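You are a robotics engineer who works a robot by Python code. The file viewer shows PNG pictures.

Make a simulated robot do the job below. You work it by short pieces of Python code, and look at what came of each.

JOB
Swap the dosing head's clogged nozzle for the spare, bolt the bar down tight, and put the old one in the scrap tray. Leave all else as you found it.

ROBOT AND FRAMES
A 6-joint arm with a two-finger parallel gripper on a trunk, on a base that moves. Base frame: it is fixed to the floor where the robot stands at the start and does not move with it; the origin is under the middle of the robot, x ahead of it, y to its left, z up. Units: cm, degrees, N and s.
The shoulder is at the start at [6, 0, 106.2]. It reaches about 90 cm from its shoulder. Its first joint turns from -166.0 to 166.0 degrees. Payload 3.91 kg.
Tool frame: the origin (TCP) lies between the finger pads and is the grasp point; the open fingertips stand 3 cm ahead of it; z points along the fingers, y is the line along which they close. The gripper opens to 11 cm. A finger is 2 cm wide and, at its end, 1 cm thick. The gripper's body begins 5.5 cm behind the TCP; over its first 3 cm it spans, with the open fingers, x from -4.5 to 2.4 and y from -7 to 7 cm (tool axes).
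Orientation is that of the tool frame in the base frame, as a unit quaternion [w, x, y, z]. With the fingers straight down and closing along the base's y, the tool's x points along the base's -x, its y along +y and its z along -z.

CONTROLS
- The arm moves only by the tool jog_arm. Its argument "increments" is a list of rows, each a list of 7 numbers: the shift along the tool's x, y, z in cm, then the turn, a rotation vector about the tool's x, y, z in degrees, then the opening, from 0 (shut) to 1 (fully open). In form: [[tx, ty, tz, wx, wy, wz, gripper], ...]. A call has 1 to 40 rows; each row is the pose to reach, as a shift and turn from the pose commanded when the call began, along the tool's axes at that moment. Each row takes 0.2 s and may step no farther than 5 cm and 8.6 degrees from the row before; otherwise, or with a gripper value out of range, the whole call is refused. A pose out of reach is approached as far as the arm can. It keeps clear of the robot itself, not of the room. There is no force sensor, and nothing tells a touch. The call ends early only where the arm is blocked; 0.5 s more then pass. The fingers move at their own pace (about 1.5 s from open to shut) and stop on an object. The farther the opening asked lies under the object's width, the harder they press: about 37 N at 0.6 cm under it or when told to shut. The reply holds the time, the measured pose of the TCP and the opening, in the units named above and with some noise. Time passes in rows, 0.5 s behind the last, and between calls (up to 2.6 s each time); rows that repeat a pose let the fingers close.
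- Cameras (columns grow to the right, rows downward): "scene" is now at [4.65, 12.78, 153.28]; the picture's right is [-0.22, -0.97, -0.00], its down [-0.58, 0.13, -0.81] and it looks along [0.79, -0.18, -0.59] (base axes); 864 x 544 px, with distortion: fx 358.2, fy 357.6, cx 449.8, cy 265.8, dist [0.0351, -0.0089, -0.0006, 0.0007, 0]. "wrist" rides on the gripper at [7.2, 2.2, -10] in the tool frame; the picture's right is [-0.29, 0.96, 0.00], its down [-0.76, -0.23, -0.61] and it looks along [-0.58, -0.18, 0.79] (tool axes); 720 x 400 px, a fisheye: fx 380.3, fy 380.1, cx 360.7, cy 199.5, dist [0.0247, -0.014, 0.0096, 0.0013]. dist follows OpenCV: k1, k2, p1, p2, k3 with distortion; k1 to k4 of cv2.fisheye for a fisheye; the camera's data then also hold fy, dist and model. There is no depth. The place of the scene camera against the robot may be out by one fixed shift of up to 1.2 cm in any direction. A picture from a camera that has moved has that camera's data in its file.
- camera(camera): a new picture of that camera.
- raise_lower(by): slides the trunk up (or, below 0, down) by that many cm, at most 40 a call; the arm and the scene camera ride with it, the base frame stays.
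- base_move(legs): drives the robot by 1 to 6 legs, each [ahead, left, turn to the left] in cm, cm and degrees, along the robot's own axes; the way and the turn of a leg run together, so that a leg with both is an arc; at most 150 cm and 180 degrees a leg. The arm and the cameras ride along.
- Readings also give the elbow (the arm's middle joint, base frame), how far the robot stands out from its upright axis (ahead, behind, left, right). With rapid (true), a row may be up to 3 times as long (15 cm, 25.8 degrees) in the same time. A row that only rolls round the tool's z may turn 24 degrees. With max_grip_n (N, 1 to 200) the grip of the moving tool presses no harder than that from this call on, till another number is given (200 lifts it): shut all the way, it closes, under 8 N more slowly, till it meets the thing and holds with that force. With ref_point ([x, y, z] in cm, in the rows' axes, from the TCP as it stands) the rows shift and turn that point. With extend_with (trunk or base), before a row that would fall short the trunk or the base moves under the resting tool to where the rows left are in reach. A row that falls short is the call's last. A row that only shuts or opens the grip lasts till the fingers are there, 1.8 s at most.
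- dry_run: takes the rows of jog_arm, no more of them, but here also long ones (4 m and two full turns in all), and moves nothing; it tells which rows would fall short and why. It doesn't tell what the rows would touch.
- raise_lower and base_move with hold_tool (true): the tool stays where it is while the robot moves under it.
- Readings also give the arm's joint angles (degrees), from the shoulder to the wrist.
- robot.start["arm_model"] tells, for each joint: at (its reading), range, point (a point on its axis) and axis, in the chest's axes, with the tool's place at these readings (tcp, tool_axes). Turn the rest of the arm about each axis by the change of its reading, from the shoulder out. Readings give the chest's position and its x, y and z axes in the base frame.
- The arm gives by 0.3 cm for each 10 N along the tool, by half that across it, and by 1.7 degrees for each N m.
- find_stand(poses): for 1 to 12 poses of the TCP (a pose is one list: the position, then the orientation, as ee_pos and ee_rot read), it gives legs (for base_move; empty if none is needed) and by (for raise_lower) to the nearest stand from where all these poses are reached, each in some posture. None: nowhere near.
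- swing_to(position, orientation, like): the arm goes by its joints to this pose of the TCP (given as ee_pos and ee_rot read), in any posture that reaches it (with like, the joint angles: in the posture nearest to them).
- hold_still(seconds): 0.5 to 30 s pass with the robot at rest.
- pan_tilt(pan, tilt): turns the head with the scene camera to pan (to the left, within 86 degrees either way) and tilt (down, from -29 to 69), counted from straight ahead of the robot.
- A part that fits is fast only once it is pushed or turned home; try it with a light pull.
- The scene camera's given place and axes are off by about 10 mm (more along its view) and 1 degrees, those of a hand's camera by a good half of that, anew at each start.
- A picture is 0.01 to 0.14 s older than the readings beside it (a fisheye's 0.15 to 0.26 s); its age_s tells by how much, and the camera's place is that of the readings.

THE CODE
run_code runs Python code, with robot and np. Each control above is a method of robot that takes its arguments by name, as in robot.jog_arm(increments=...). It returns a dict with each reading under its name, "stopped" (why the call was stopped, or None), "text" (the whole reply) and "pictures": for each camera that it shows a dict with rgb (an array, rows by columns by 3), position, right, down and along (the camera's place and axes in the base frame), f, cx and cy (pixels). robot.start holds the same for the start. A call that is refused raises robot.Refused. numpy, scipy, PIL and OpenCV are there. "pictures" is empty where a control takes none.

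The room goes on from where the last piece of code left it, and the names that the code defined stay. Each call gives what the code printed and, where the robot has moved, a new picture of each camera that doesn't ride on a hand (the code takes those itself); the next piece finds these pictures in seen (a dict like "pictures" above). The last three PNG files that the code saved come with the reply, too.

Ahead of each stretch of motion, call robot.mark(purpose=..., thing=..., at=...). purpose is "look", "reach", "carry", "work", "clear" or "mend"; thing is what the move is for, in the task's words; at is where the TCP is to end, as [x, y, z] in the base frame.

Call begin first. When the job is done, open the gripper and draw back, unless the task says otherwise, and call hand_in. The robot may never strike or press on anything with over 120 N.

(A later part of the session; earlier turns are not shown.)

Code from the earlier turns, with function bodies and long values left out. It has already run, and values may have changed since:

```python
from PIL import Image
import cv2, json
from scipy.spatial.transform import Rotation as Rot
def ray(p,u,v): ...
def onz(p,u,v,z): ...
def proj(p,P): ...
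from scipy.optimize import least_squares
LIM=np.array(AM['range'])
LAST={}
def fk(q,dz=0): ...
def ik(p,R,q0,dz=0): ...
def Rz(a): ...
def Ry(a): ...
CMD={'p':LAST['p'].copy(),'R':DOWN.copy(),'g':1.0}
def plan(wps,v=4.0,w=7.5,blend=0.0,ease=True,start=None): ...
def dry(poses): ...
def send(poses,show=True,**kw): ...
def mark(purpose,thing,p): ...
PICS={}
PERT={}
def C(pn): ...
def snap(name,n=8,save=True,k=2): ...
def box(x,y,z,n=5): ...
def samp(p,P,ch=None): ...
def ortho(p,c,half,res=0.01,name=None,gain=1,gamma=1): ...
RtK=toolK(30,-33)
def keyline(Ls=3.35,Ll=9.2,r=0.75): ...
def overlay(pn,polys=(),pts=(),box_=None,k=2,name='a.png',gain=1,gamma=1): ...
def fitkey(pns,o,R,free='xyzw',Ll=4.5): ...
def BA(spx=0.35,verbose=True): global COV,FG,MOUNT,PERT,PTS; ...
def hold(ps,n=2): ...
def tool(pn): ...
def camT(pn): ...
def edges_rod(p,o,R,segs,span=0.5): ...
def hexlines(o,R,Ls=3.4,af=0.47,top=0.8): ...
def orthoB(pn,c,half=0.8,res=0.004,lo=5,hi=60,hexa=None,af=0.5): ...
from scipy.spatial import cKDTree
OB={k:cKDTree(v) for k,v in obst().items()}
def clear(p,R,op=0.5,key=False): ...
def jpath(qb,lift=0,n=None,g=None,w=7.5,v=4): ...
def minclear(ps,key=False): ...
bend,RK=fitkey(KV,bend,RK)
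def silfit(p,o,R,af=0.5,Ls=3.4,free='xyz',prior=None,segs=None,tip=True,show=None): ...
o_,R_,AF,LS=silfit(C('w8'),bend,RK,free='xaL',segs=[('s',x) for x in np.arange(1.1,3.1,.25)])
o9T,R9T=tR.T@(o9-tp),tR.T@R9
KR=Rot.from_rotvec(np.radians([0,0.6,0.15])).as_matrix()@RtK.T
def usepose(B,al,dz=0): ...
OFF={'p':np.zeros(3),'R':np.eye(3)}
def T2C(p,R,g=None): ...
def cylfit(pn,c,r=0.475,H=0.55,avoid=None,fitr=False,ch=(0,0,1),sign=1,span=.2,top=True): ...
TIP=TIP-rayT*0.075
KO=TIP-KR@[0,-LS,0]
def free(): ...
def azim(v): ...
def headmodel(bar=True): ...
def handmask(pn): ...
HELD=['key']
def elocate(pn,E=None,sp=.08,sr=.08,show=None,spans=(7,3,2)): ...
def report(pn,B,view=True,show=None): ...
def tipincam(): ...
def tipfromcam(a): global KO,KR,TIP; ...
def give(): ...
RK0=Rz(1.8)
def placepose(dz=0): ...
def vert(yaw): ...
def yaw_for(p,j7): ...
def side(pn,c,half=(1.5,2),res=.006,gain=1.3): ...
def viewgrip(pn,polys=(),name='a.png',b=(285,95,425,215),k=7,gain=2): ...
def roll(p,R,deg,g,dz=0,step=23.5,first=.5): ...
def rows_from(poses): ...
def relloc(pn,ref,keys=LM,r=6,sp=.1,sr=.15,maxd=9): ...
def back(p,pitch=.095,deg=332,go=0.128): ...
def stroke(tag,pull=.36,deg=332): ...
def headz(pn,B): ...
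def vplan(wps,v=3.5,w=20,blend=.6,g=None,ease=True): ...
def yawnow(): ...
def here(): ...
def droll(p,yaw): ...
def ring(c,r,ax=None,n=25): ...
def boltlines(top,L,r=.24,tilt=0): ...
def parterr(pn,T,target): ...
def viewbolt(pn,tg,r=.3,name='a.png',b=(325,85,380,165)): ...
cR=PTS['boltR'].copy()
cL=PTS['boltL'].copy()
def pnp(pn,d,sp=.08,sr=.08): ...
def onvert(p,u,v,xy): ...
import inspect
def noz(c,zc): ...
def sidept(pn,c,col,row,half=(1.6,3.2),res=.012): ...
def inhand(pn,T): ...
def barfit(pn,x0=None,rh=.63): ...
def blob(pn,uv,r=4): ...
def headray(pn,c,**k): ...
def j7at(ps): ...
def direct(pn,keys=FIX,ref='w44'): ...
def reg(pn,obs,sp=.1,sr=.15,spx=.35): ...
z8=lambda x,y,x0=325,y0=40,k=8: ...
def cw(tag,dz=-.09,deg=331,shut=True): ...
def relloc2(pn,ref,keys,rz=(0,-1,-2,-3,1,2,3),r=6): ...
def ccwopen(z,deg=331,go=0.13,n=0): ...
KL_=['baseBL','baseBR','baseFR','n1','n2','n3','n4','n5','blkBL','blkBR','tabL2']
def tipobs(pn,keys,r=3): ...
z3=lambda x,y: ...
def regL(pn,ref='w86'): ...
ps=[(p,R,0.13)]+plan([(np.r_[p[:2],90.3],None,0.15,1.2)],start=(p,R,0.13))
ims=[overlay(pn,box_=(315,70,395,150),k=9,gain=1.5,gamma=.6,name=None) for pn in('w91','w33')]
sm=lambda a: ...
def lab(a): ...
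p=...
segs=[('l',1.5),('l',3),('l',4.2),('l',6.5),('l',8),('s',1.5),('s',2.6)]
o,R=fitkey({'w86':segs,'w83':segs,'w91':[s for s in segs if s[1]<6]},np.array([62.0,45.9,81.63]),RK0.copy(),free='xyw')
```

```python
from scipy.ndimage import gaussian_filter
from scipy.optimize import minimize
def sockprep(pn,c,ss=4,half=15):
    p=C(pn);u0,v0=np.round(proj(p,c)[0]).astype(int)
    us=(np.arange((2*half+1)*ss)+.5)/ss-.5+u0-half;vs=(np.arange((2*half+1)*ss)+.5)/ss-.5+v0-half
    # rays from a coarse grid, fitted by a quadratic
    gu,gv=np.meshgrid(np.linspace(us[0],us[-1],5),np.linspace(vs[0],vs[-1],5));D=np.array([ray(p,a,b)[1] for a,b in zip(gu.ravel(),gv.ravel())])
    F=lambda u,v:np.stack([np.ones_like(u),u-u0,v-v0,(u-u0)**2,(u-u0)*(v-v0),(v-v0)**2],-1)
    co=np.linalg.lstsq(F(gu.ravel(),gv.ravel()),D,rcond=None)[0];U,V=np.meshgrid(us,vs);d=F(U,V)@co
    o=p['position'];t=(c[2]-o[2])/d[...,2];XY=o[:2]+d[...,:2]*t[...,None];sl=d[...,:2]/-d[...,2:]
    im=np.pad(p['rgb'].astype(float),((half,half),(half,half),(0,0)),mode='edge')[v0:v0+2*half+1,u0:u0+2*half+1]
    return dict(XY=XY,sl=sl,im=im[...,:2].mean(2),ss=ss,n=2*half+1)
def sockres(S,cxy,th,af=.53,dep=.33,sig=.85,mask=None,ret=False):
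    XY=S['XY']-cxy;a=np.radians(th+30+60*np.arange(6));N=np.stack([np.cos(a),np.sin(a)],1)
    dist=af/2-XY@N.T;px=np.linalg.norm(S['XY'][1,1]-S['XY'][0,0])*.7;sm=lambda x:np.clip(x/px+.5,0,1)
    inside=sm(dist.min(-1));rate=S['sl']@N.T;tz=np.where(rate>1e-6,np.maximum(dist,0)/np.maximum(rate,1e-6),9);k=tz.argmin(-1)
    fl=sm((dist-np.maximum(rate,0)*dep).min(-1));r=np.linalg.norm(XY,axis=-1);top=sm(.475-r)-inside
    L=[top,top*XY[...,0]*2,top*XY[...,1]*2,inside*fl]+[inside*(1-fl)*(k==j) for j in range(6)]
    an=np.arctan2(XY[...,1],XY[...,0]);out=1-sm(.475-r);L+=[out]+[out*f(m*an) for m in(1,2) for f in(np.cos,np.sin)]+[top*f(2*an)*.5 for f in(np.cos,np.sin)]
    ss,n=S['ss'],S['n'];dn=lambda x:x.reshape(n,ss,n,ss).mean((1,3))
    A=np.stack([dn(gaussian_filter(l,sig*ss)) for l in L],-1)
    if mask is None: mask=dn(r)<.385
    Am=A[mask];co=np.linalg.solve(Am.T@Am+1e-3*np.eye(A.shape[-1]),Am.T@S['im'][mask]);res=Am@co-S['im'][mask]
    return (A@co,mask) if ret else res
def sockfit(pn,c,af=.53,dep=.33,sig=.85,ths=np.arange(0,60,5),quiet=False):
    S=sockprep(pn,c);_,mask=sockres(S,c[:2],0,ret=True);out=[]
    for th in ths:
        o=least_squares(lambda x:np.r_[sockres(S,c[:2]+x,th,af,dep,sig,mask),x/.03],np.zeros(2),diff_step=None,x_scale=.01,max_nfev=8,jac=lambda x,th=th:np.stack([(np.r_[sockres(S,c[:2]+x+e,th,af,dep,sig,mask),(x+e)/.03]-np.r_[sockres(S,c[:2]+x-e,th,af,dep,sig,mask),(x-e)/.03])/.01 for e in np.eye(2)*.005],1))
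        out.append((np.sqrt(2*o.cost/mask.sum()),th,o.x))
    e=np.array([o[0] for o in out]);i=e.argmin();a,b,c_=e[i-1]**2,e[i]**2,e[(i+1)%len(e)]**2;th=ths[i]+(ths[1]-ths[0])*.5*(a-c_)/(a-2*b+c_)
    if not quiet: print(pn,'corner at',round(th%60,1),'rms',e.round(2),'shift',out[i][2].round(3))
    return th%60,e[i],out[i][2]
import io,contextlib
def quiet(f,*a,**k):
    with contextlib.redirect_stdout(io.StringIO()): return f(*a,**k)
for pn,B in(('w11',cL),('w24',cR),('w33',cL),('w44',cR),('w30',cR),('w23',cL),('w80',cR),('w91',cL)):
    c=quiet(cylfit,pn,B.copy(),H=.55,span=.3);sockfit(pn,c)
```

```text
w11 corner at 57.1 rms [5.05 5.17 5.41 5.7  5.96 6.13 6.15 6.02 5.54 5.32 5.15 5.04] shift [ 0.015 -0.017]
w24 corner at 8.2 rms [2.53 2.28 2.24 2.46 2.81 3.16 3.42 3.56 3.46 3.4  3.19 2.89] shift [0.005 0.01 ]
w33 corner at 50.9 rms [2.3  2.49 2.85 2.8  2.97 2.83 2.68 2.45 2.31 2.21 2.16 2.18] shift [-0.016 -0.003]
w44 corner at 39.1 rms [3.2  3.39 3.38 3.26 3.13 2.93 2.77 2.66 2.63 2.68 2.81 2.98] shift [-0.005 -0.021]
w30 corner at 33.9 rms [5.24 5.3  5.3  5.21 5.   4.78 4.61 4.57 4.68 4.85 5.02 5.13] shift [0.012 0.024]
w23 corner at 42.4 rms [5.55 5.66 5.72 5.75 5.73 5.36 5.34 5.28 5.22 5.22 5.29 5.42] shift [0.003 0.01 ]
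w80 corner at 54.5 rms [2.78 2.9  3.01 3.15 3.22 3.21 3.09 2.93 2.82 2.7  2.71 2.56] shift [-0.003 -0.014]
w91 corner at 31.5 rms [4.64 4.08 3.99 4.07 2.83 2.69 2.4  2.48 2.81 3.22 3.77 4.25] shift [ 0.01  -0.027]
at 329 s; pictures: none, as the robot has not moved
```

```python
print(relloc('w32','w7',['blkBR','blkBL','baseBL','baseFL','tabL1','tabL2','barFL','barBL','n1','n2']),tool('w32')[0].round(2))
ims=[]
for pn in('w6','w7','w32','w86','w91'):
    c=np.array([66.3,44.7,81.63]);res=.012;half=(5.6,2.9)
    im=ortho(C(pn),c,half,res,gain=1.6,gamma=.8).copy()
    K=keyline()@RK.T+bend;uv=np.c_[(c[1]+half[1]-K[:,1])/res,(c[0]+half[0]-K[:,0])/res]
    cv2.polylines(im,[(uv*16).astype(np.int32)],False,(255,60,60),1,cv2.LINE_AA,4);cv2.putText(im,pn,(4,20),0,.7,(255,255,0),2);ims.append(im[:,:400])
Image.fromarray(np.hstack(ims)).save('a.png')
am=robot.start['arm_model'];print(am)
```

```text
(9, 0.23447589424482373) [66.38 48.22 85.41]
{'at': [76.18, 28.85, 0.0, 96.32, -0.01, 54.84, -76.19], 'range': [[-164.0, 164.0], [-84.0, 118.0], [0.0, 0.0], [2.0, 152.0], [-164.0, 164.0], [-115.0, 115.0], [-172.0, 172.0]], 'point': [[6.01, 0.04, -16.55], [6.01, 0.05, 0.02], [7.26, -5.06, 9.58], [9.57, -14.44, 33.35], [11.26, -21.3, 24.71], [15.72, -39.44, 11.56], [15.72, -39.45, 4.56]], 'axis': [[-0.0001, -0.0005, -1.0], [0.9711, 0.2388, -0.0002], [0.0, 0.0, 0.0], [0.9711, 0.2388, -0.0002], [0.1952, -0.7941, -0.5756], [0.9711, 0.2388, -0.0002], [-0.0002, -0.0004, -1.0]], 'slides': [False, False, False, False, False, False, False], 'tcp': [15.72, -39.45, -8.94], 'tool_axes': [[-1.0, -0.0001, 0.0002], [-0.0001, 1.0, -0.0004], [-0.0002, -0.0004, -1.0]]}
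at 329 s; pictures: a.png
```

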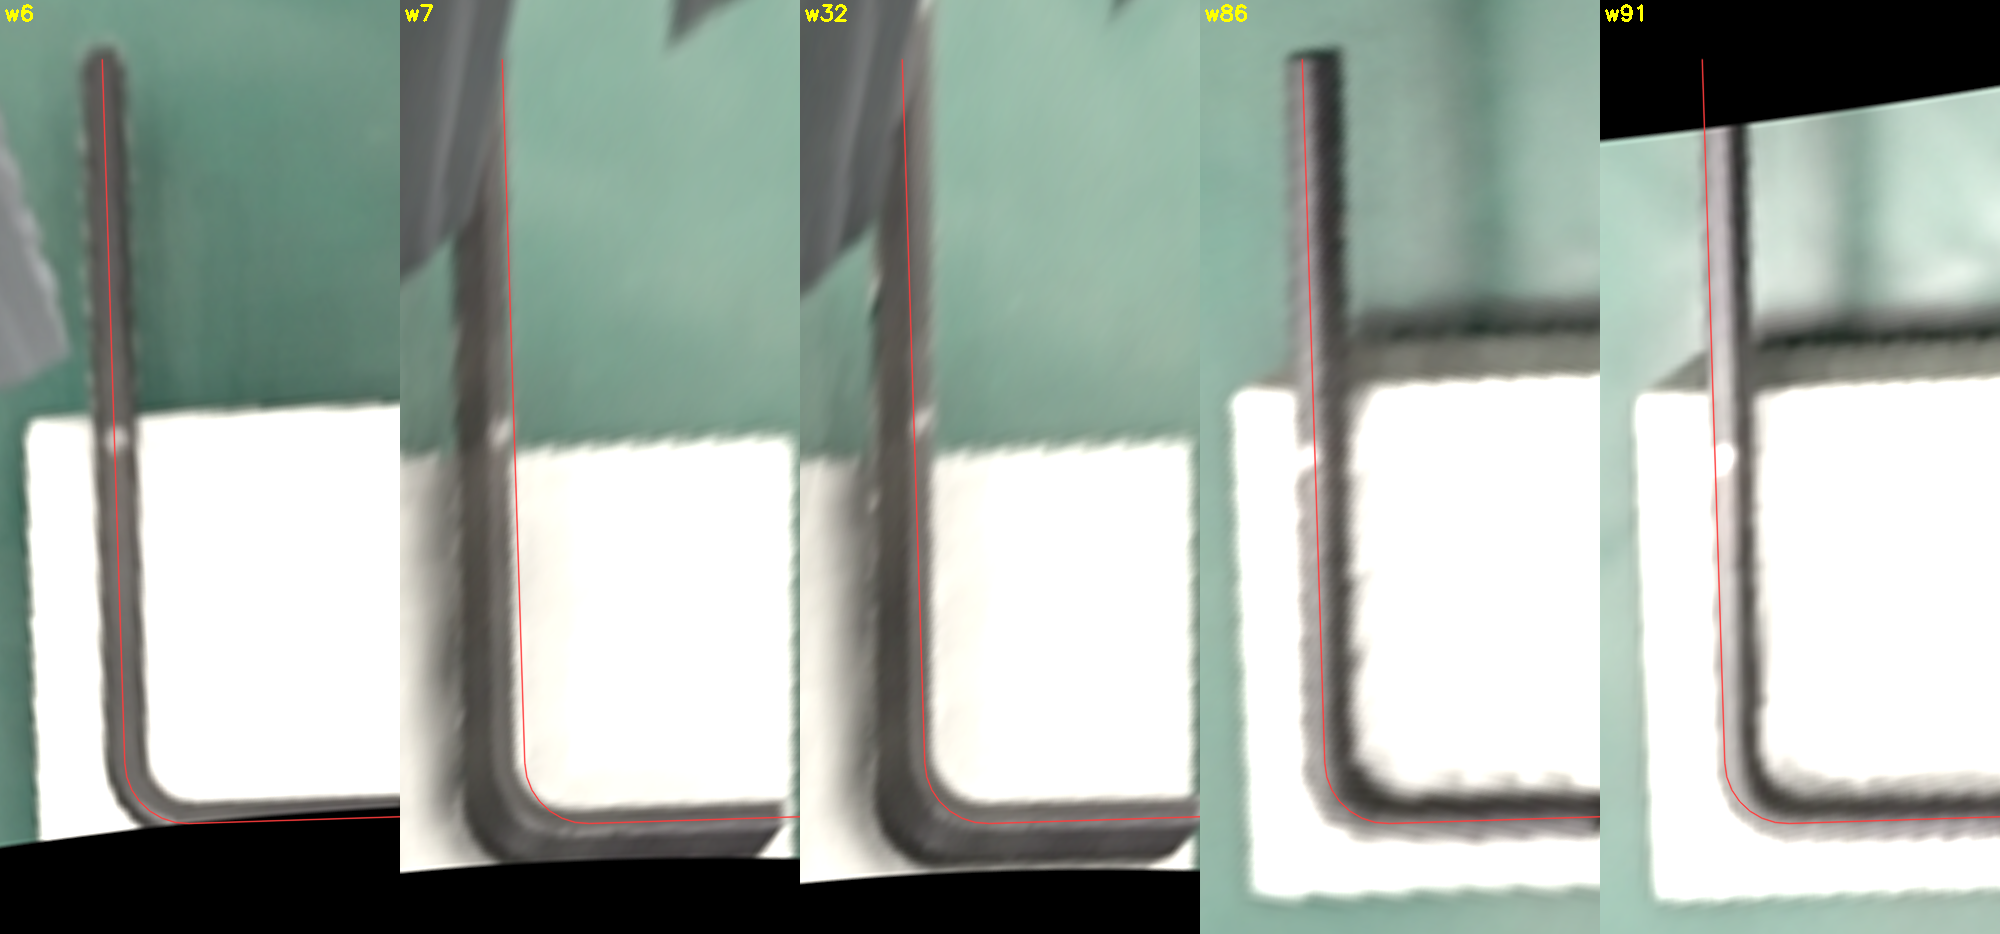

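```python
Rk=Rz(-0.5)@PICS['w9']['cR'];pk=PICS['w9']['cp']+[0.04,-0.19,0]
ppre=pk-2.4*Rk[:,2]+[0,0,0.25]
qb,e=ik(ppre,Rk,[-54.6,66.4,0,83.1,-62.4,51.5,93.9]);print(qb.round(1),e,ppre.round(2))
OB['block']=cKDTree(box((61.2,67.3),(42.1,47.3),(80.1,81.38),14))
ps1=jpath(qb,lift=3.5,g=0.12,w=8,v=4)
# one flowing path: the last rows run on along the fingers' axis
wps=[(p,R,g) for p,R,g in ps1[:-1]]+[(ppre,Rk,0.12),(pk,Rk,0.12,1.2)]
ps=plan(wps,v=4,w=8,blend=.4)
print(len(ps),minclear(ps[:-3]),minclear(ps));print(np.round([p[0] for p in ps],2));print(dry(ps)[:150])
```

```text
[-54.6  66.9   0.   82.8 -61.5  51.4  93.2] 3.50521532958015e-14 [66.41 47.81 85.2 ]
24 {'fing': ('block', 0.3), 'body': ('table', 4.4), 'back': ('table', 5.8), 'cam': ('table', 4.5)} {'fing': ('table', -0.3), 'body': ('table', 2.6), 'back': ('table', 4.0), 'cam': ('table', 2.7)}
[[67.8  33.12 90.32]
 [67.58 33.52 90.37]
 [67.32 34.04 90.45]
 [67.08 34.56 90.53]
 [66.88 35.07 90.59]
 [66.72 35.59 90.62]
 [66.59 36.12 90.62]
 [66.49 36.66 90.57]
 [66.42 37.23 90.48]
 [66.39 37.83 90.32]
 [66.38 38.47 90.11]
 [66.38 39.15 89.83]
 [66.41 39.88 89.49]
 [66.45 40.67 89.08]
 [66.49 41.51 88.62]
 [66.52 42.42 88.11]
 [66.55 43.4  87.55]
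 [66.56 44.44 86.96]
 [66.54 45.57 86.35]
 [66.49 46.76 85.72]
 [66.54 47.65 85.03]
 [67.13 47.28 84.12]
 [67.59 46.94 83.44]
 [67.74 46.83 83.21]]
every row is in reach
at 329 s; pictures: scene
```

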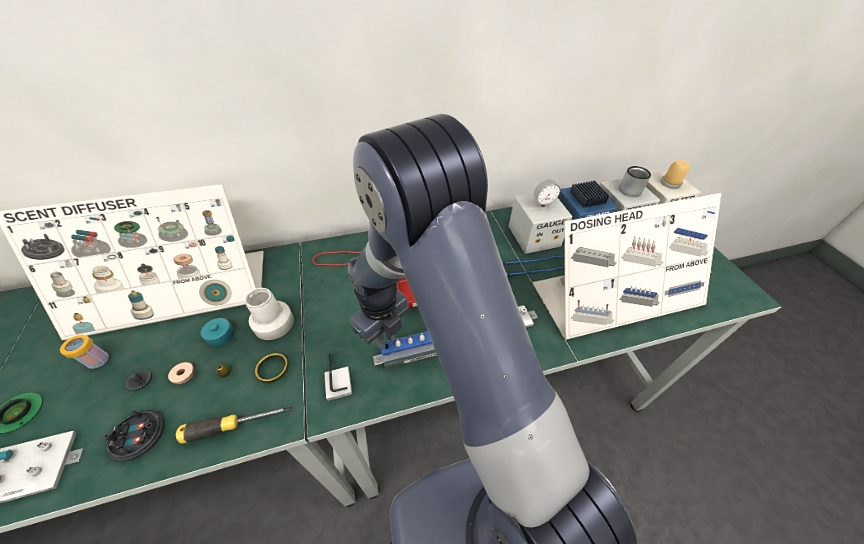

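```python
OB['key']=cKDTree(np.vstack([np.linspace([62.05,45.95,81.63],[71.25,46.16,81.63],50),np.linspace([62.05,45.95,81.63],[62.12,42.65,81.63],15)]))
ppre=pk-4.2*Rk[:,2]+[0,0,0.2]
qb,e=ik(ppre,Rk,[-54.6,66.4,0,83.1,-62.4,51.5,93.9])
ps1=jpath(qb,lift=3.0,g=0.11,w=8,v=4)
wps=[(p,R,g) for p,R,g in ps1[:-1]]+[(ppre,Rk,0.11),(pk-0.45*Rk[:,2],Rk,0.11,1.5)]
ps=plan(wps,v=4,w=8,blend=.4)
for p,R,g in ps[-8:]: print(p.round(2),clear(p,R,g*11)['fing'])
print(len(ps),minclear(ps[:-6]),'w8 was',clear(PICS['w8']['cp'],PICS['w8']['cR'],PICS['w8']['grip'])['fing'],PICS['w8']['grip'],'w9',clear(PICS['w9']['cp'],PICS['w9']['cR'],.4)['fing'])
```

```text
[65.74 44.68 87.96] ('key', 3.1)
[65.68 45.77 87.51] ('key', 2.4)
[65.59 46.93 87.05] ('key', 2.2)
[65.47 48.13 86.59] ('block', 1.9)
[65.95 48.14 85.7 ] ('block', 1.1)
[66.73 47.57 84.6 ] ('block', 0.2)
[67.3  47.15 83.8 ] ('block', 0.1)
[67.49 47.01 83.54] ('table', 0.1)
25 {'fing': ('noz', 0.7), 'body': ('white', 6.5), 'back': ('white', 8.3), 'cam': ('table', 7.8)} w8 was ('table', -0.1) 1.23 w9 ('table', -0.0)
at 329 s; pictures: none, as the robot has not moved
```

```python
OB['block']=cKDTree(box((-5.85,0),(-5.16,0),(80.1,81.38),20)@Rz(2.6).T+[67.04,47.32,0])
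ppre=pk+[-1.9,1.6,3.6]
qb,e=ik(ppre,Rk,[-54.6,66.4,0,83.1,-62.4,51.5,93.9])
ps1=jpath(qb,lift=3.0,g=0.11,w=8,v=4)
wps=[(p,R,g) for p,R,g in ps1[:-1]]+[(ppre,Rk,0.11),(pk+[-.2,.17,.38],Rk,0.11,1.5)]
ps=plan(wps,v=4,w=8,blend=.4)
for p,R,g in ps[-6:]: print(p.round(2),clear(p,R,g*11)['fing'])
print(len(ps),minclear(ps[:-6]))
mark('reach','hex key',pk)
send(hold(ps,2));snap('w92')
```

```text
[65.98 46.82 87.37] ('key', 2.4)
[65.89 48.03 86.93] ('block', 2.2)
[66.28 48.05 85.96] ('block', 1.3)
[66.92 47.52 84.76] ('key', 0.5)
[67.38 47.13 83.88] ('key', 0.4)
[67.54 47.   83.59] ('table', 0.1)
25 {'fing': ('noz', 0.7), 'body': ('white', 6.3), 'back': ('white', 8.2), 'cam': ('table', 8.1)}
t 335.0 p [67.55 46.91 83.62] dp [ 0.01 -0.09  0.03] dR [-0.08  0.32 -0.01] grip 1.3 q [-52.5  69.2   0.   81.7 -63.4  49.9  93.6]
at 335 s; pictures: scene, w92.png
```

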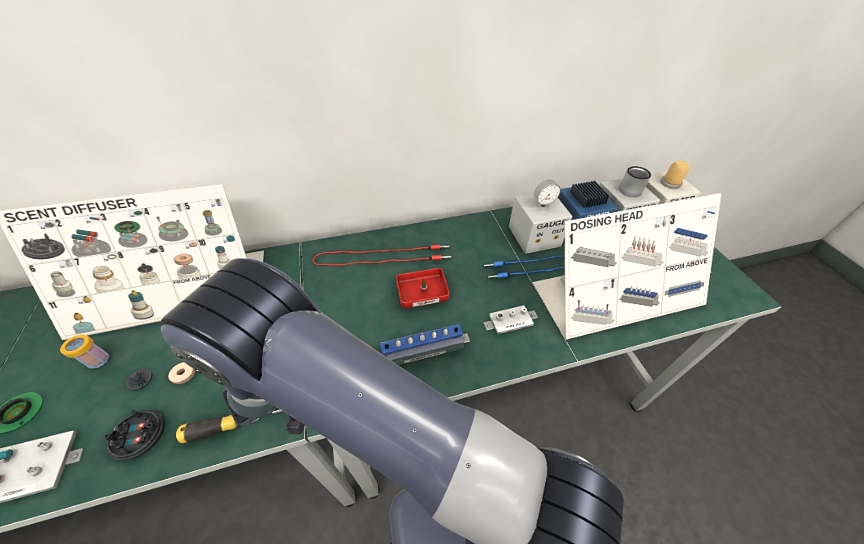

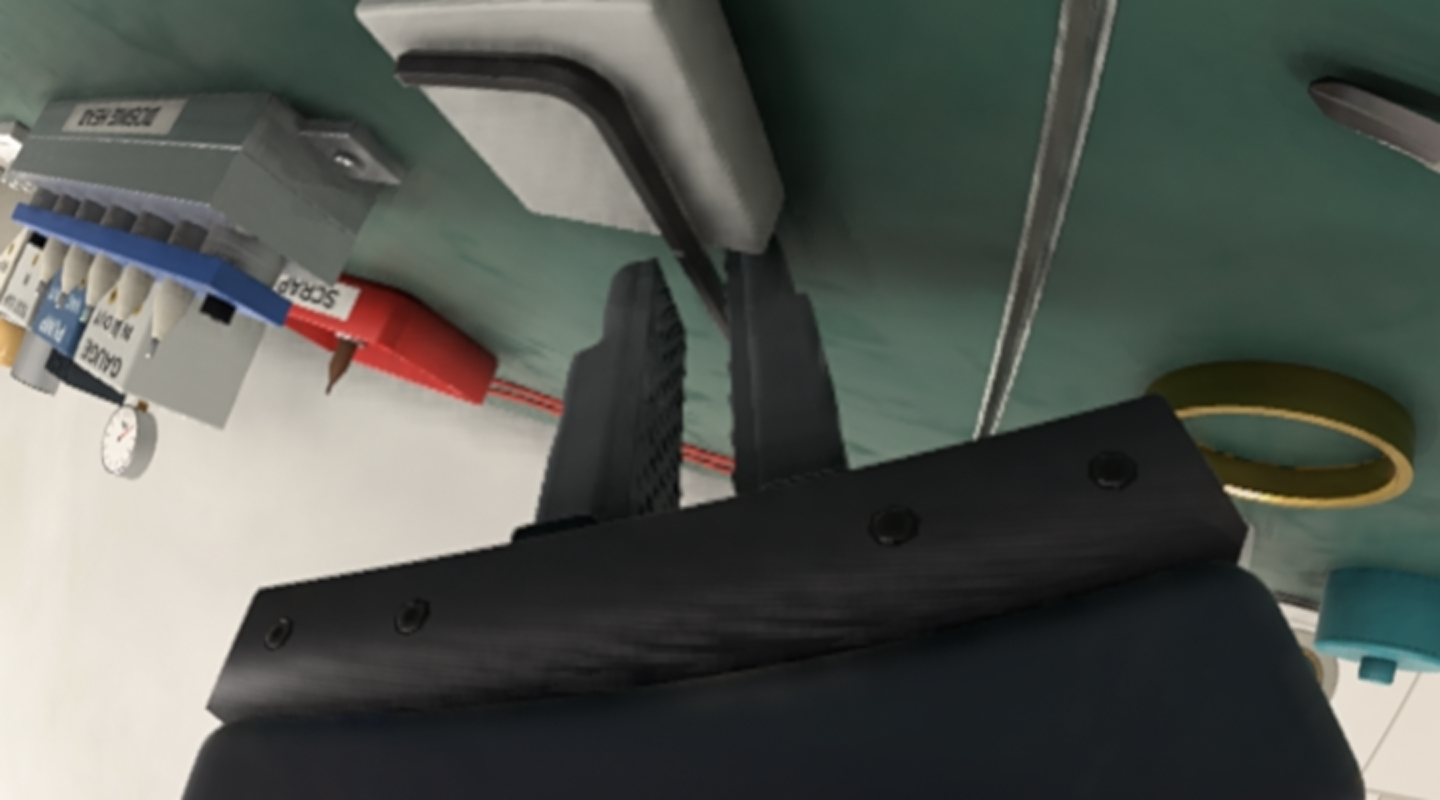

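```python
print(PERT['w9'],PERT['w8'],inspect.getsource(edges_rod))
ims=[overlay(pn,[keyline()@RK.T+bend],[PTS[k] for k in('blkBR','blkBL','baseFL','baseBL','tabL1','tabL2','barFL','barBL')],box_=(0,0,420,200),k=3,name=None,gain=1.3) for pn in('w92','w9')]
Image.fromarray(np.vstack(ims)).save('a.png')
```

```text
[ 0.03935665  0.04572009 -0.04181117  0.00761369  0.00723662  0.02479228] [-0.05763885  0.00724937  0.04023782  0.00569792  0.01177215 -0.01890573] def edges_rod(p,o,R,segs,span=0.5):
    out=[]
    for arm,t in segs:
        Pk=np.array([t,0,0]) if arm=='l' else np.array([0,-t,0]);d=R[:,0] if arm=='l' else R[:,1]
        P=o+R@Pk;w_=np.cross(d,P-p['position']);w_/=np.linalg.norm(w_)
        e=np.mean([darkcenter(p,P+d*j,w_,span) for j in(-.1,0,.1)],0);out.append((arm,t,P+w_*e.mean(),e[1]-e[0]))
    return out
at 335 s; pictures: a.png
```

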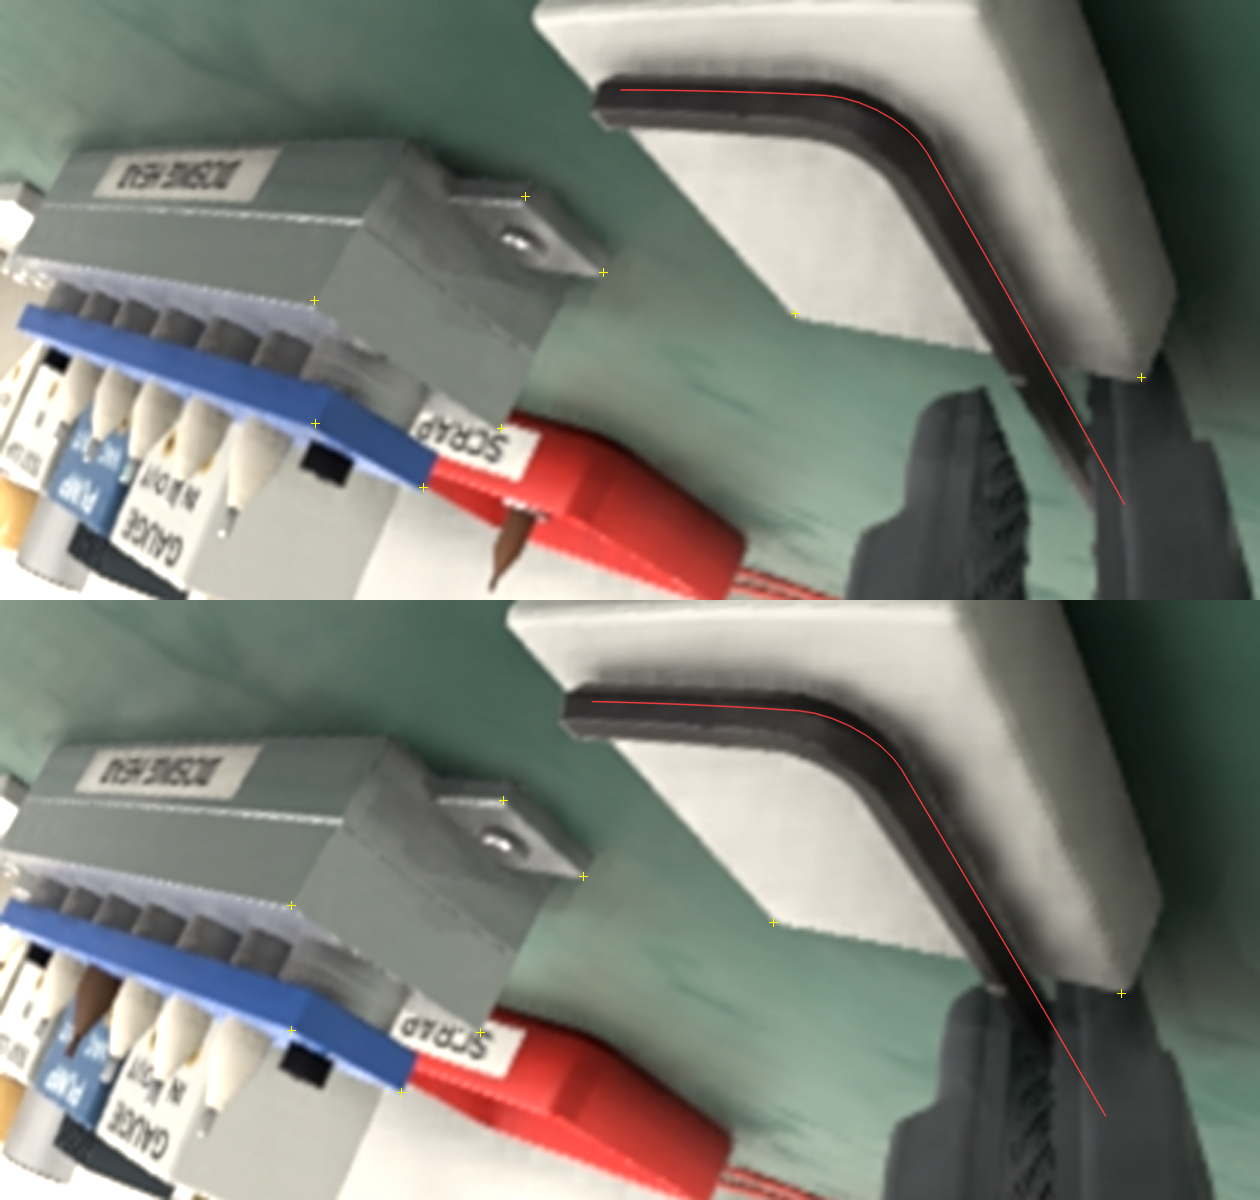

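```python
KB_=['blkBR','blkBL','baseFL','baseBL','tabL1','tabL2',onz(C('w9'),170,7,81.38),onz(C('w9'),386,98,80.06),onz(C('w9'),113,73,81.7)]
print(relloc('w92','w9',KB_),tool('w92')[0].round(3),tool('w9')[0].round(3))
print(relloc('w8','w9',KB_),tool('w8')[0].round(3))
segs=[('s',x) for x in (1.2,1.6,2.0,2.4)]+[('l',x) for x in (1.2,2,2.8,3.6,4.2)]
KF={}
for pn in('w8','w9','w92'):
    o,R,_,_=silfit(C(pn),bend+[0,-.2,.05],RK.copy(),af=.477,Ls=3.3,free='xyw',segs=segs)
    o,R,_,_=silfit(C(pn),o,R,af=.477,Ls=3.3,free='xyw',segs=segs);KF[pn]=(o,R);print(pn,o.round(3),azim(R[:,0]).round(2),'grip pt',(o+R@[6.85,0,0]).round(3))
ims=[side(pn,cL-[0,0,.3],half=(1.2,1.0),res=.004,gain=1.2) for pn in('w92','w9')]+[side(pn,cR-[0,0,.3],half=(1.2,1.0),res=.004,gain=1.2) for pn in('w92','w9')]
Image.fromarray(np.vstack([np.hstack(ims[:2]),np.hstack(ims[2:])])).save('a.png')
Image.fromarray(np.vstack([overlay(pn,[keyline(3.3)@KF[pn][1].T+KF[pn][0]]+hexlines(*KF[pn],3.3)[:1],box_=(170,0,400,170),k=3,name=None,gain=1.3) for pn in('w92','w8','w9')])).save('b.png')
```

```text
(7, 0.1731777476539733) [67.527 46.942 83.571] [67.681 47.042 83.308]
(8, 0.15126814219100027) [67.372 47.434 83.46 ]
silfit rms px 0.65 n 24 af 0.477 Ls 3.3
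silfit rms px 0.65 n 24 af 0.477 Ls 3.3
w8 [61.981 46.145 81.671] 1.58 grip pt [68.828 46.334 81.671]
silfit rms px 0.62 n 24 af 0.477 Ls 3.3
silfit rms px 0.63 n 24 af 0.477 Ls 3.3
w9 [62.108 45.859 81.671] 1.75 grip pt [68.955 46.068 81.671]
silfit rms px 0.66 n 24 af 0.477 Ls 3.3
silfit rms px 0.65 n 24 af 0.477 Ls 3.3
w92 [62.095 46.028 81.671] 0.31 grip pt [68.945 46.065 81.671]
at 335 s; pictures: a.png, b.png
```

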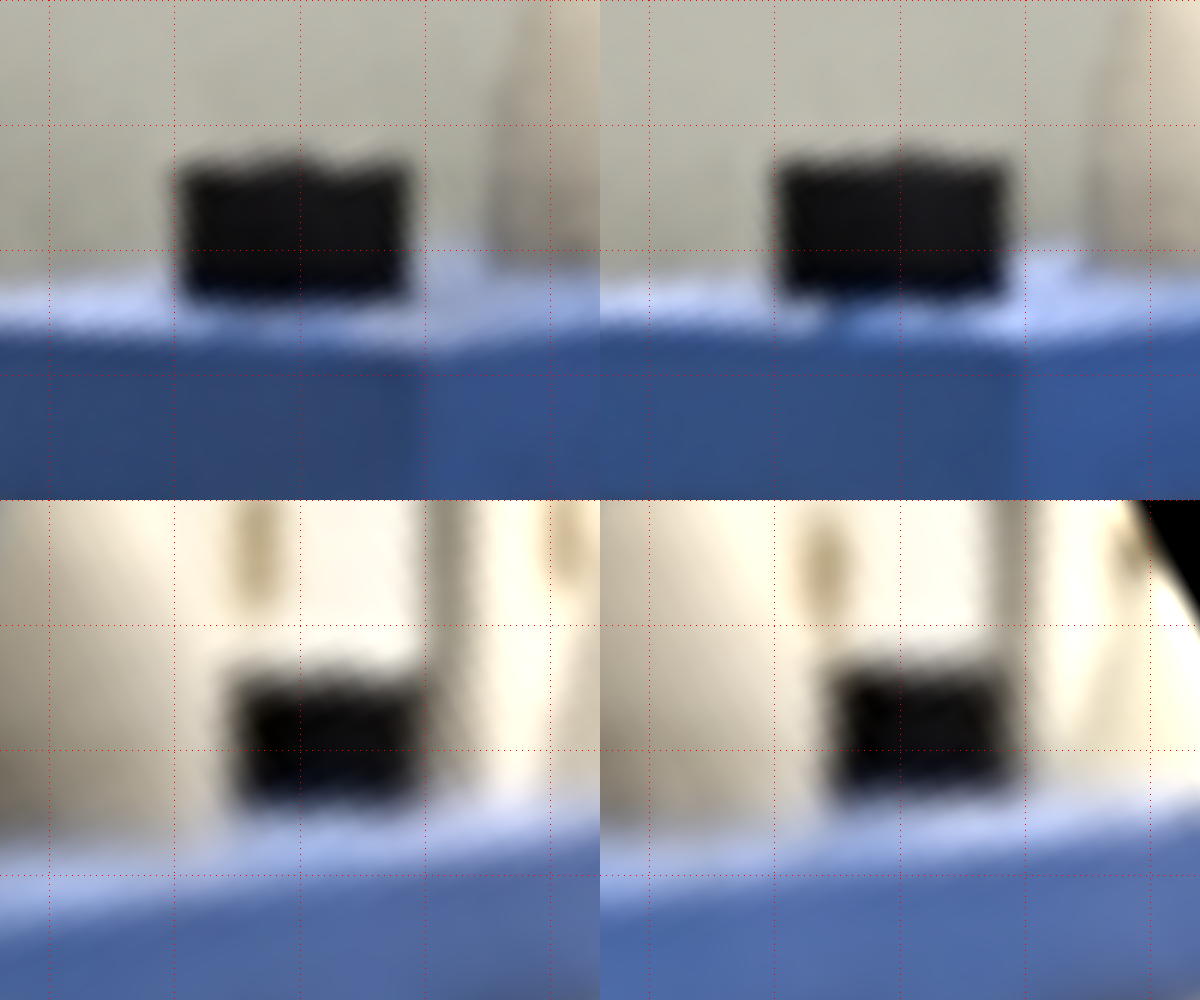

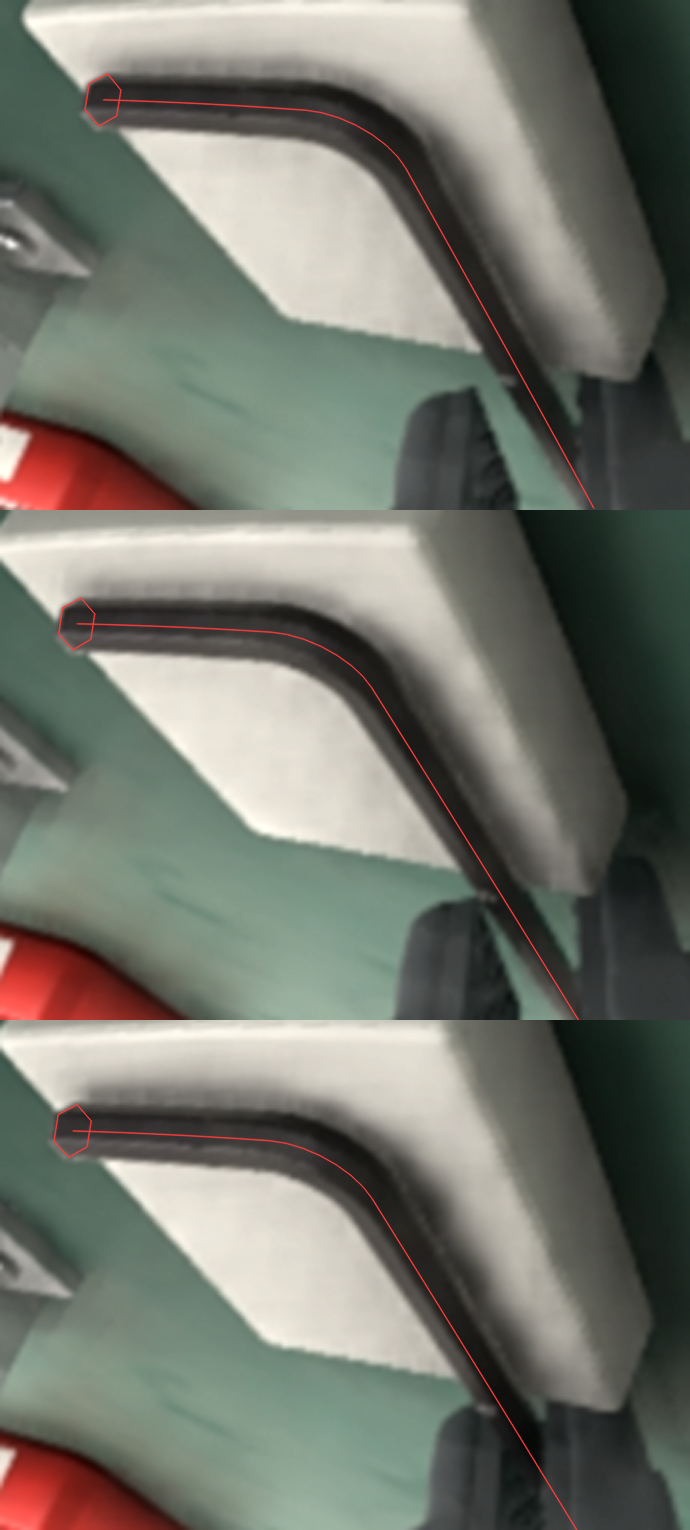

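```python
o,R=KF['w92'];o=o.copy()
for pn in('w9','w92'):
    tp,tR=tool(pn);oo,RR=KF[pn];print(pn,'grip pt in tool',(tR.T@(oo+RR@[6.85,0,0]-tp)).round(3),'dir',(tR.T@RR[:,0]).round(4),'bend',(tR.T@(oo-tp)).round(3),'turn',np.degrees(Rot.from_matrix(tR.T@RR@RtK).as_rotvec()).round(2))
tp,tR=tool('w92');Rd=R@RtK.T;pd=o+R@[6.85,0,0]-Rd@[0,-0.02,2.42]
print('move',(pd-tp).round(3),'turn',Rot.from_matrix(Rd@tR.T).as_rotvec(degrees=True).round(2))
pc=CMD['p']+(pd-tp);Rc=Rd@tR.T@CMD['R'];print(pc.round(2),clear(pc,Rc,.8),clear(pc,Rc,.4))
```

```text
w9 grip pt in tool [ 0.001 -0.057  2.291] dir [-0.8397 -0.0056  0.5431] bend [ 5.753 -0.018 -1.429] turn [-0.05 -0.11  0.42]
w92 grip pt in tool [-0.045  0.159  2.522] dir [-0.8375 -0.0156  0.5462] bend [ 5.692  0.266 -1.22 ] turn [0.54 0.11 0.72]
move [ 2.547  0.356 -0.151] turn [ -5.75  60.96 -17.13]
[70.08 47.35 83.44] {'fing': ('key', 0.1), 'body': ('white', 0.4), 'back': ('white', 0.3), 'cam': ('white', 6.0)} {'fing': ('key', 0.1), 'body': ('white', 0.4), 'back': ('white', 0.3), 'cam': ('white', 6.0)}
at 335 s; pictures: none, as the robot has not moved
```

```python
Rd=R@RtK;pd=o+R@[6.85,0,0]-Rd@[0,-0.03,2.36]
print('move',(pd-tp).round(3),'turn',Rot.from_matrix(Rd@tR.T).as_rotvec(degrees=True).round(2))
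pc=CMD['p']+(pd-tp);Rc=Rd@tR.T@CMD['R'];print(pc.round(2),clear(pc,Rc,.8),clear(pc,Rc,.4))
```

```text
move [ 0.127  0.132 -0.201] turn [-0.06 -0.35 -0.83]
[67.66 47.13 83.39] {'fing': ('table', 0.0), 'body': ('table', 2.7), 'back': ('table', 4.1), 'cam': ('table', 2.8)} {'fing': ('table', 0.1), 'body': ('table', 2.7), 'back': ('table', 4.1), 'cam': ('table', 2.8)}
at 335 s; pictures: none, as the robot has not moved
```

```python
pc=CMD['p']+(pd-tp)*[1,.8,1]
ps=[((CMD['p']+pc)/2,Rc,0.09),(pc,Rc,0.075),(pc,Rc,0.0)]
send(hold(ps,1));snap('w93',save=False)
print(relloc('w93','w92',KB_),tool('w93')[0].round(3))
pn='w93'
o,R,_,_=silfit(C(pn),KF['w92'][0].copy(),KF['w92'][1].copy(),af=.477,Ls=3.3,free='xyw',segs=segs);o,R,_,_=silfit(C(pn),o,R,af=.477,Ls=3.3,free='xyw',segs=segs);KF[pn]=(o,R);print(pn,o.round(3),azim(R[:,0]).round(2),'grip pt',(o+R@[6.85,0,0]).round(3))
for pn in('w9','w93'):
    tp,tR=tool(pn);oo,RR=KF[pn];print(pn,'grip pt in tool',(tR.T@(oo+RR@[6.85,0,0]-tp)).round(3),'dir',(tR.T@RR[:,0]).round(4),'bend',(tR.T@(oo-tp)).round(3),'tip',(tR.T@(oo+RR@[0,-3.3,0]-tp)).round(3),'turn',np.degrees(Rot.from_matrix(tR.T@RR@RtK).as_rotvec()).round(2))
Image.fromarray(np.vstack([overlay(pn,[keyline(3.3)@KF[pn][1].T+KF[pn][0]]+hexlines(*KF[pn],3.3)[:1],box_=(170,0,400,170),k=3,name=None,gain=1.3) for pn in('w93','w9')])).save('b.png')
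```

```text
t 336.2 p [67.5  46.99 83.31] dp [-0.16 -0.11 -0.08] dR [-0.17  0.46  0.15] grip 0.4 q [-52.7  69.9   0.   80.7 -62.9  50.7  93.6]
(7, 0.09017234203996338) [67.602 47.074 83.353]
silfit rms px 0.91 n 24 af 0.477 Ls 3.3
silfit rms px 0.91 n 24 af 0.477 Ls 3.3
w93 [62.049 46.105 81.671] 358.93 grip pt [68.898 45.977 81.671]
w9 grip pt in tool [ 0.001 -0.057  2.291] dir [-0.8397 -0.0056  0.5431] bend [ 5.753 -0.018 -1.429] tip [ 6.669 -2.868 -0.041] turn [-0.05 -0.11  0.42]
w93 grip pt in tool [ 0.024 -0.109  2.387] dir [-0.8293 -0.0248  0.5582] bend [ 5.705  0.061 -1.437] tip [ 6.694 -2.787 -0.094] turn [0.51 0.94 1.37]
at 336 s; pictures: scene, b.png
```

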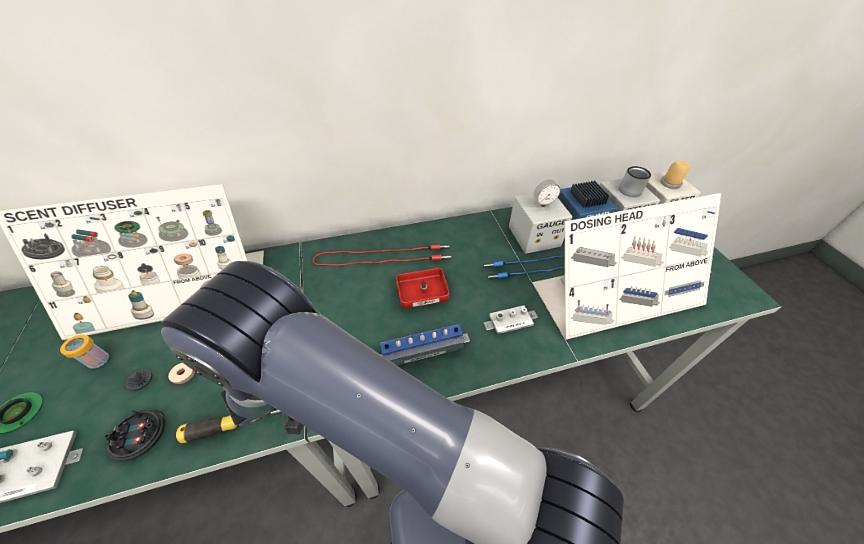

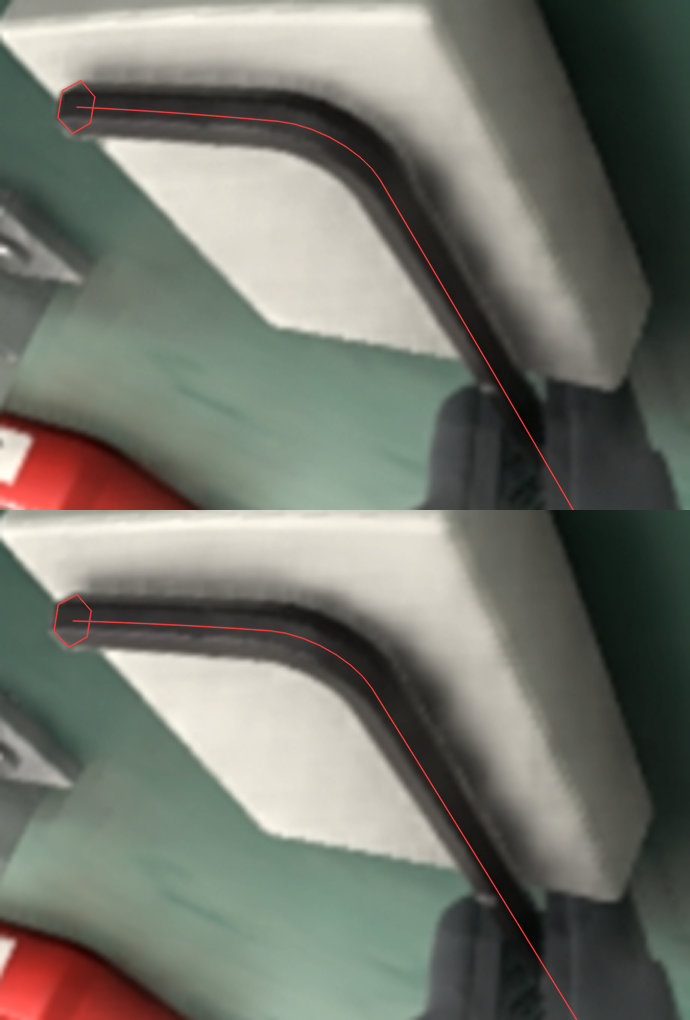

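```python
def keyedges(pn,o,R):
    """outline offsets (px) of the key against a model, in the tool frame"""
    p=camT(pn);out=[];cam=R.T@(p['position']-o)
    hv=[(.477/np.sqrt(3)*np.cos(a),.477/np.sqrt(3)*np.sin(a)) for a in np.radians(np.arange(0,360,60))]
    items=[]
    for arm,t in [('s',x) for x in np.arange(1.1,3.05,.2)]+[('l',x) for x in np.arange(1.1,4.4,.3)]:
        c=np.array([0,-t,0]) if arm=='s' else np.array([t,0,0]);d=np.array([0,1,0]) if arm=='s' else np.array([1,0,0])
        V=np.array([[a,0,b] if arm=='s' else [0,a,b] for a,b in hv]);w_=np.cross(d,c-cam);w_/=np.linalg.norm(w_)
        for sg in(1,-1): items.append((c+V[(sg*V@w_).argmax()],sg*w_,d))
    V=np.array([[a,-3.3,b] for a,b in hv])
    for j in range(6):
        A,B=V[j],V[(j+1)%6];m=(A+B)/2;n_=m*[1,0,1]
        if n_@(cam-m)>0.08*np.linalg.norm(cam-m):
            w_=np.cross(B-A,m-cam);w_/=np.linalg.norm(w_);w_*=np.sign(-w_[1])
            for f in(.35,.5,.65): items.append((A+(B-A)*f,w_,(B-A)*.2))
    ts=np.linspace(-.22,.22,89)
    for Pk,n_,d in items:
        P=o+R@Pk;N=R@n_;pr=np.mean([samp(p,P+R@d*j+ts[:,None]*N) for j in(-.08,0,.08)],0);g=np.gradient(pr);i=g.argmax();w=np.clip(g-g[i]*.6,0,None)*(np.abs(np.arange(89)-i)<12)
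        out.append((P,N,float(ts@w/w.sum()) if w.sum()>0 else 0,g[i] if 3<i<85 else 0))
    return out
def keydiff(pa,pb,o,R,prior=np.zeros(3),sp=(.15,.15,1.5),gmin=.7):
    Ea,Eb=keyedges(pa,o,R),keyedges(pb,o,R);G=o+R@[6.85,0,0];A=[];b=[]
    for (P,N,ta,ga),(_,_,tb,gb) in zip(Ea,Eb):
        if min(ga,gb)>gmin: A.append([N[0],N[2],np.radians(1)*np.cross([0,1,0],P-G)@N]);b.append(tb-ta)
    A=np.array(A);b=np.array(b);s=least_squares(lambda x:np.r_[(A@x-b)/.012,(x-prior)/sp],np.zeros(3),loss='soft_l1');x=s.x
    cov=np.linalg.inv(s.jac.T@s.jac);Rd=Ry(x[2]);T=o+R@[0,-3.3,0];dT=G+Rd@(T-G)+[x[0],0,x[1]]-T
    print(pa,pb,'n',len(b),'dx,dz,turn',x.round(3),'sd',np.sqrt(np.diag(cov)).round(3),'res',np.median(np.abs(A@x-b)).round(4),'tip moves',dT.round(3))
    return x
tp,tR=tool('w9');o9n=tR.T@(KF['w9'][0]-tp);R9n=tR.T@KF['w9'][1]
x93=keydiff('w9','w93',o9n,R9n)
for pb in('w10','w11','w17','w24','w30','w31'): keydiff('w9',pb,o9n,R9n)
```

```text
w9 w93 n 46 dx,dz,turn [-0.023  0.093 -0.198] sd [0.013 0.019 0.21 ] res 0.004 tip moves [-0.015  0.     0.116]
w9 w10 n 45 dx,dz,turn [0.068 0.154 1.081] sd [0.019 0.039 0.365] res 0.0084 tip moves [0.023 0.    0.029]
w9 w11 n 46 dx,dz,turn [-0.005 -0.038 -0.334] sd [0.013 0.021 0.219] res 0.007 tip moves [0.009 0.    0.001]
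w9 w17 n 46 dx,dz,turn [0.022 0.013 0.573] sd [0.024 0.021 0.331] res 0.0118 tip moves [-0.002  0.    -0.054]
w9 w24 n 44 dx,dz,turn [0.032 0.072 0.791] sd [0.016 0.03  0.293] res 0.0077 tip moves [-0.001  0.    -0.02 ]
w9 w30 n 46 dx,dz,turn [0.059 0.06  1.385] sd [0.013 0.022 0.233] res 0.0114 tip moves [ 0.001  0.    -0.1  ]
w9 w31 n 45 dx,dz,turn [0.122 0.235 2.768] sd [0.02  0.043 0.391] res 0.013 tip moves [ 0.002  0.    -0.085]
at 336 s; pictures: none, as the robot has not moved
```

```python
KOLD=(KO.copy(),KR.copy(),TIP.copy())
KR=Ry(-0.2)@R9T;U,_,Vt=np.linalg.svd(KR);KR=U@Vt;TIP=np.array([6.676,-2.778,-0.05]);KO=TIP-KR@[0,-LS,0];HELD[0]='key'
tp,tR=tool('w93');print('from free key',(tR.T@(KF['w92'][0]+KF['w92'][1]@[0,-3.3,0]-tp)).round(3),'KO',KO.round(3))
PICK=(CMD['p'].copy(),CMD['R'].copy())
OB.pop('key',None)
OFF['p']=np.array([0.0,0.03,0.0]);print(Rot.from_matrix(OFF['R']).as_rotvec(degrees=True))
for pn in('w11','w17','w20','w24','w27'): tp,tR=tool(pn);print(pn,(PICS[pn]['cp']-tp).round(2),Rot.from_matrix(PICS[pn]['cR']@tR.T).as_rotvec(degrees=True).round(2))
pb,Rb,_=T2C(*usepose(cL,211.5,1.5))
up=(CMD['p']+[0,0,2.5],CMD['R'],0)
qa,_=ik(up[0],up[1],LAST['q']);qb,e=ik(pb+[0,0,1.5],Rb,[-41,71,0,78,-39,89,-129]);print(qa.round(1),qb.round(1),e)
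def jwps(qa,qb,lift,n=40):
    wp=[]
    for t in np.linspace(0,1,n+1)[1:]:
        p,R=fk(qa+(qb-qa)*t);U,_,Vt=np.linalg.svd(R);wp.append((p+[0,0,lift*np.sin(np.pi*t)],U@Vt,None))
    return wp
ps=plan([up+(1.3,)]+jwps(qa,qb,5)+[(pb,Rb,0,1.0)],v=4,w=8,blend=.4)
print(len(ps),minclear(ps[3:],key=True));print(np.round([np.r_[p,p+R@TIP] for p,R,g in ps],1));print(dry(ps)[:150])
```

```text
from free key [ 6.611 -2.855  0.008] KO [ 5.767  0.072 -1.443]
[ 0.16 -0.2   0.  ]
w11 [-0.04  0.08  0.04] [ 0.18 -0.27  0.05]
w17 [0.02 0.03 0.12] [ 0.19 -0.24  0.19]
w20 [ 0.03 -0.    0.07] [ 0.44 -0.02  0.57]
w24 [-0.03  0.14 -0.12] [ 0.23 -0.39  0.01]
w27 [ 0.1  -0.01 -0.12] [ 0.13 -0.19  0.  ]
[-52.6  66.4   0.   82.1 -61.8  51.6  91.9] [ -41.3   66.     0.    80.3  -38.9   90.4 -130.1] 9.922241608793344e-10
33 {'fing': ('block', 2.4), 'body': ('table', 5.6), 'back': ('block', 6.4), 'cam': ('table', 6.4), 'key': ('bar', 2.0)}
[[67.7 47.1 83.7 62.1 42.9 81.9]
 [67.7 47.1 84.6 62.1 42.9 82.9]
 [67.7 47.  85.8 62.1 42.8 84.1]
 [67.7 46.3 86.7 62.4 41.6 85.7]
 [67.7 45.6 87.5 62.7 40.4 87.3]
 [67.7 44.8 88.2 63.1 39.3 88.9]
 [67.7 44.1 89.  63.6 38.3 90.4]
 [67.7 43.3 89.7 64.1 37.5 92. ]
 [67.6 42.6 90.4 64.6 36.8 93.4]
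 [67.5 41.9 91.  65.2 36.2 94.8]
 [67.4 41.2 91.6 65.8 35.7 96. ]
 [67.2 40.6 92.1 66.4 35.3 97. ]
 [67.1 39.9 92.6 67.1 35.  97.9]
 [66.9 39.3 93.1 67.7 34.7 98.6]
 [66.7 38.6 93.4 68.3 34.6 99.2]
 [66.5 38.  93.7 69.  34.4 99.5]
 [66.3 37.4 94.  69.5 34.3 99.6]
 [66.  36.9 94.2 70.1 34.3 99.6]
 [65.8 36.3 94.3 70.5 34.2 99.3]
 [65.5 35.8 94.4 70.9 34.2 98.9]
 [65.2 35.3 94.4 71.2 34.1 98.3]
 [64.9 34.8 94.4 71.4 34.  97.5]
 [64.6 34.3 94.3 71.5 34.  96.6]
 [64.3 33.9 94.2 71.4 33.9 95.7]
 [64.  33.5 94.  71.2 33.8 94.6]
 [63.7 33.  93.8 70.9 33.7 93.5]
 [63.4 32.7 93.6 70.4 33.5 92.4]
 [63.  32.3 93.4 69.9 33.4 91.2]
 [62.7 31.9 93.2 69.1 33.2 90.1]
 [62.4 31.6 92.9 68.3 33.1 89.1]
 [62.2 31.5 92.3 67.9 33.  88.1]
 [62.2 31.5 91.6 67.9 33.  87.4]
 [62.2 31.5 91.3 67.9 33.  87.1]]
every row is in reach
at 336 s; pictures: scene
```

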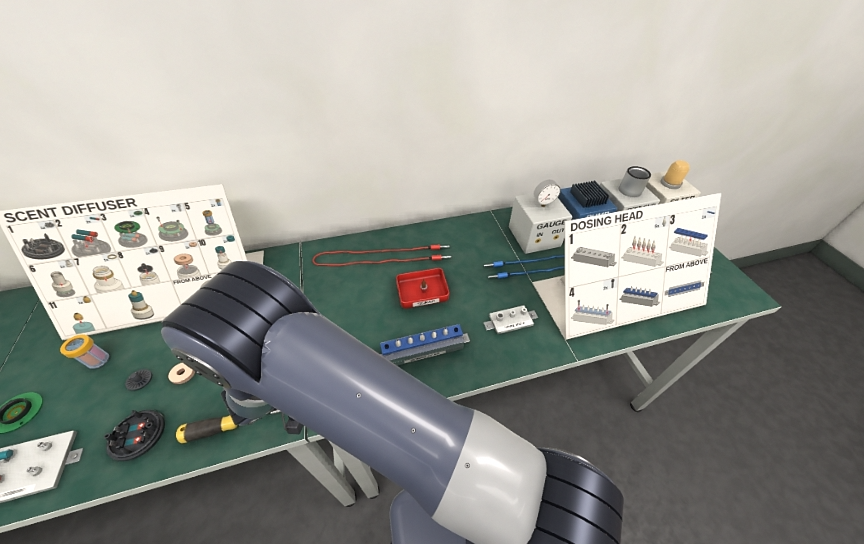

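```python
ps=plan([up+(1.3,)]+jwps(qa,qb,3)+[(pb,Rb,0,1.0)],v=4,w=8.3,blend=.4)
mc=minclear(ps[3:],key=True);print(len(ps),mc)
if min(v[1] for v in mc.values())>1.5:
    mark('carry','hex key',usepose(cL,211.5,-.3)[0])
    send(hold(ps,2));snap('w94')
```

```text
32 {'fing': ('block', 2.2), 'body': ('table', 5.4), 'back': ('block', 6.4), 'cam': ('table', 6.2), 'key': ('bar', 2.0)}
t 343.1 p [62.33 31.57 91.38] dp [0.09 0.09 0.04] dR [-0.09  0.21 -0.09] grip 0.4 q [ -41.5   68.2    0.    79.3  -38.7   89.7 -129.4]
at 343 s; pictures: scene, w94.png
```

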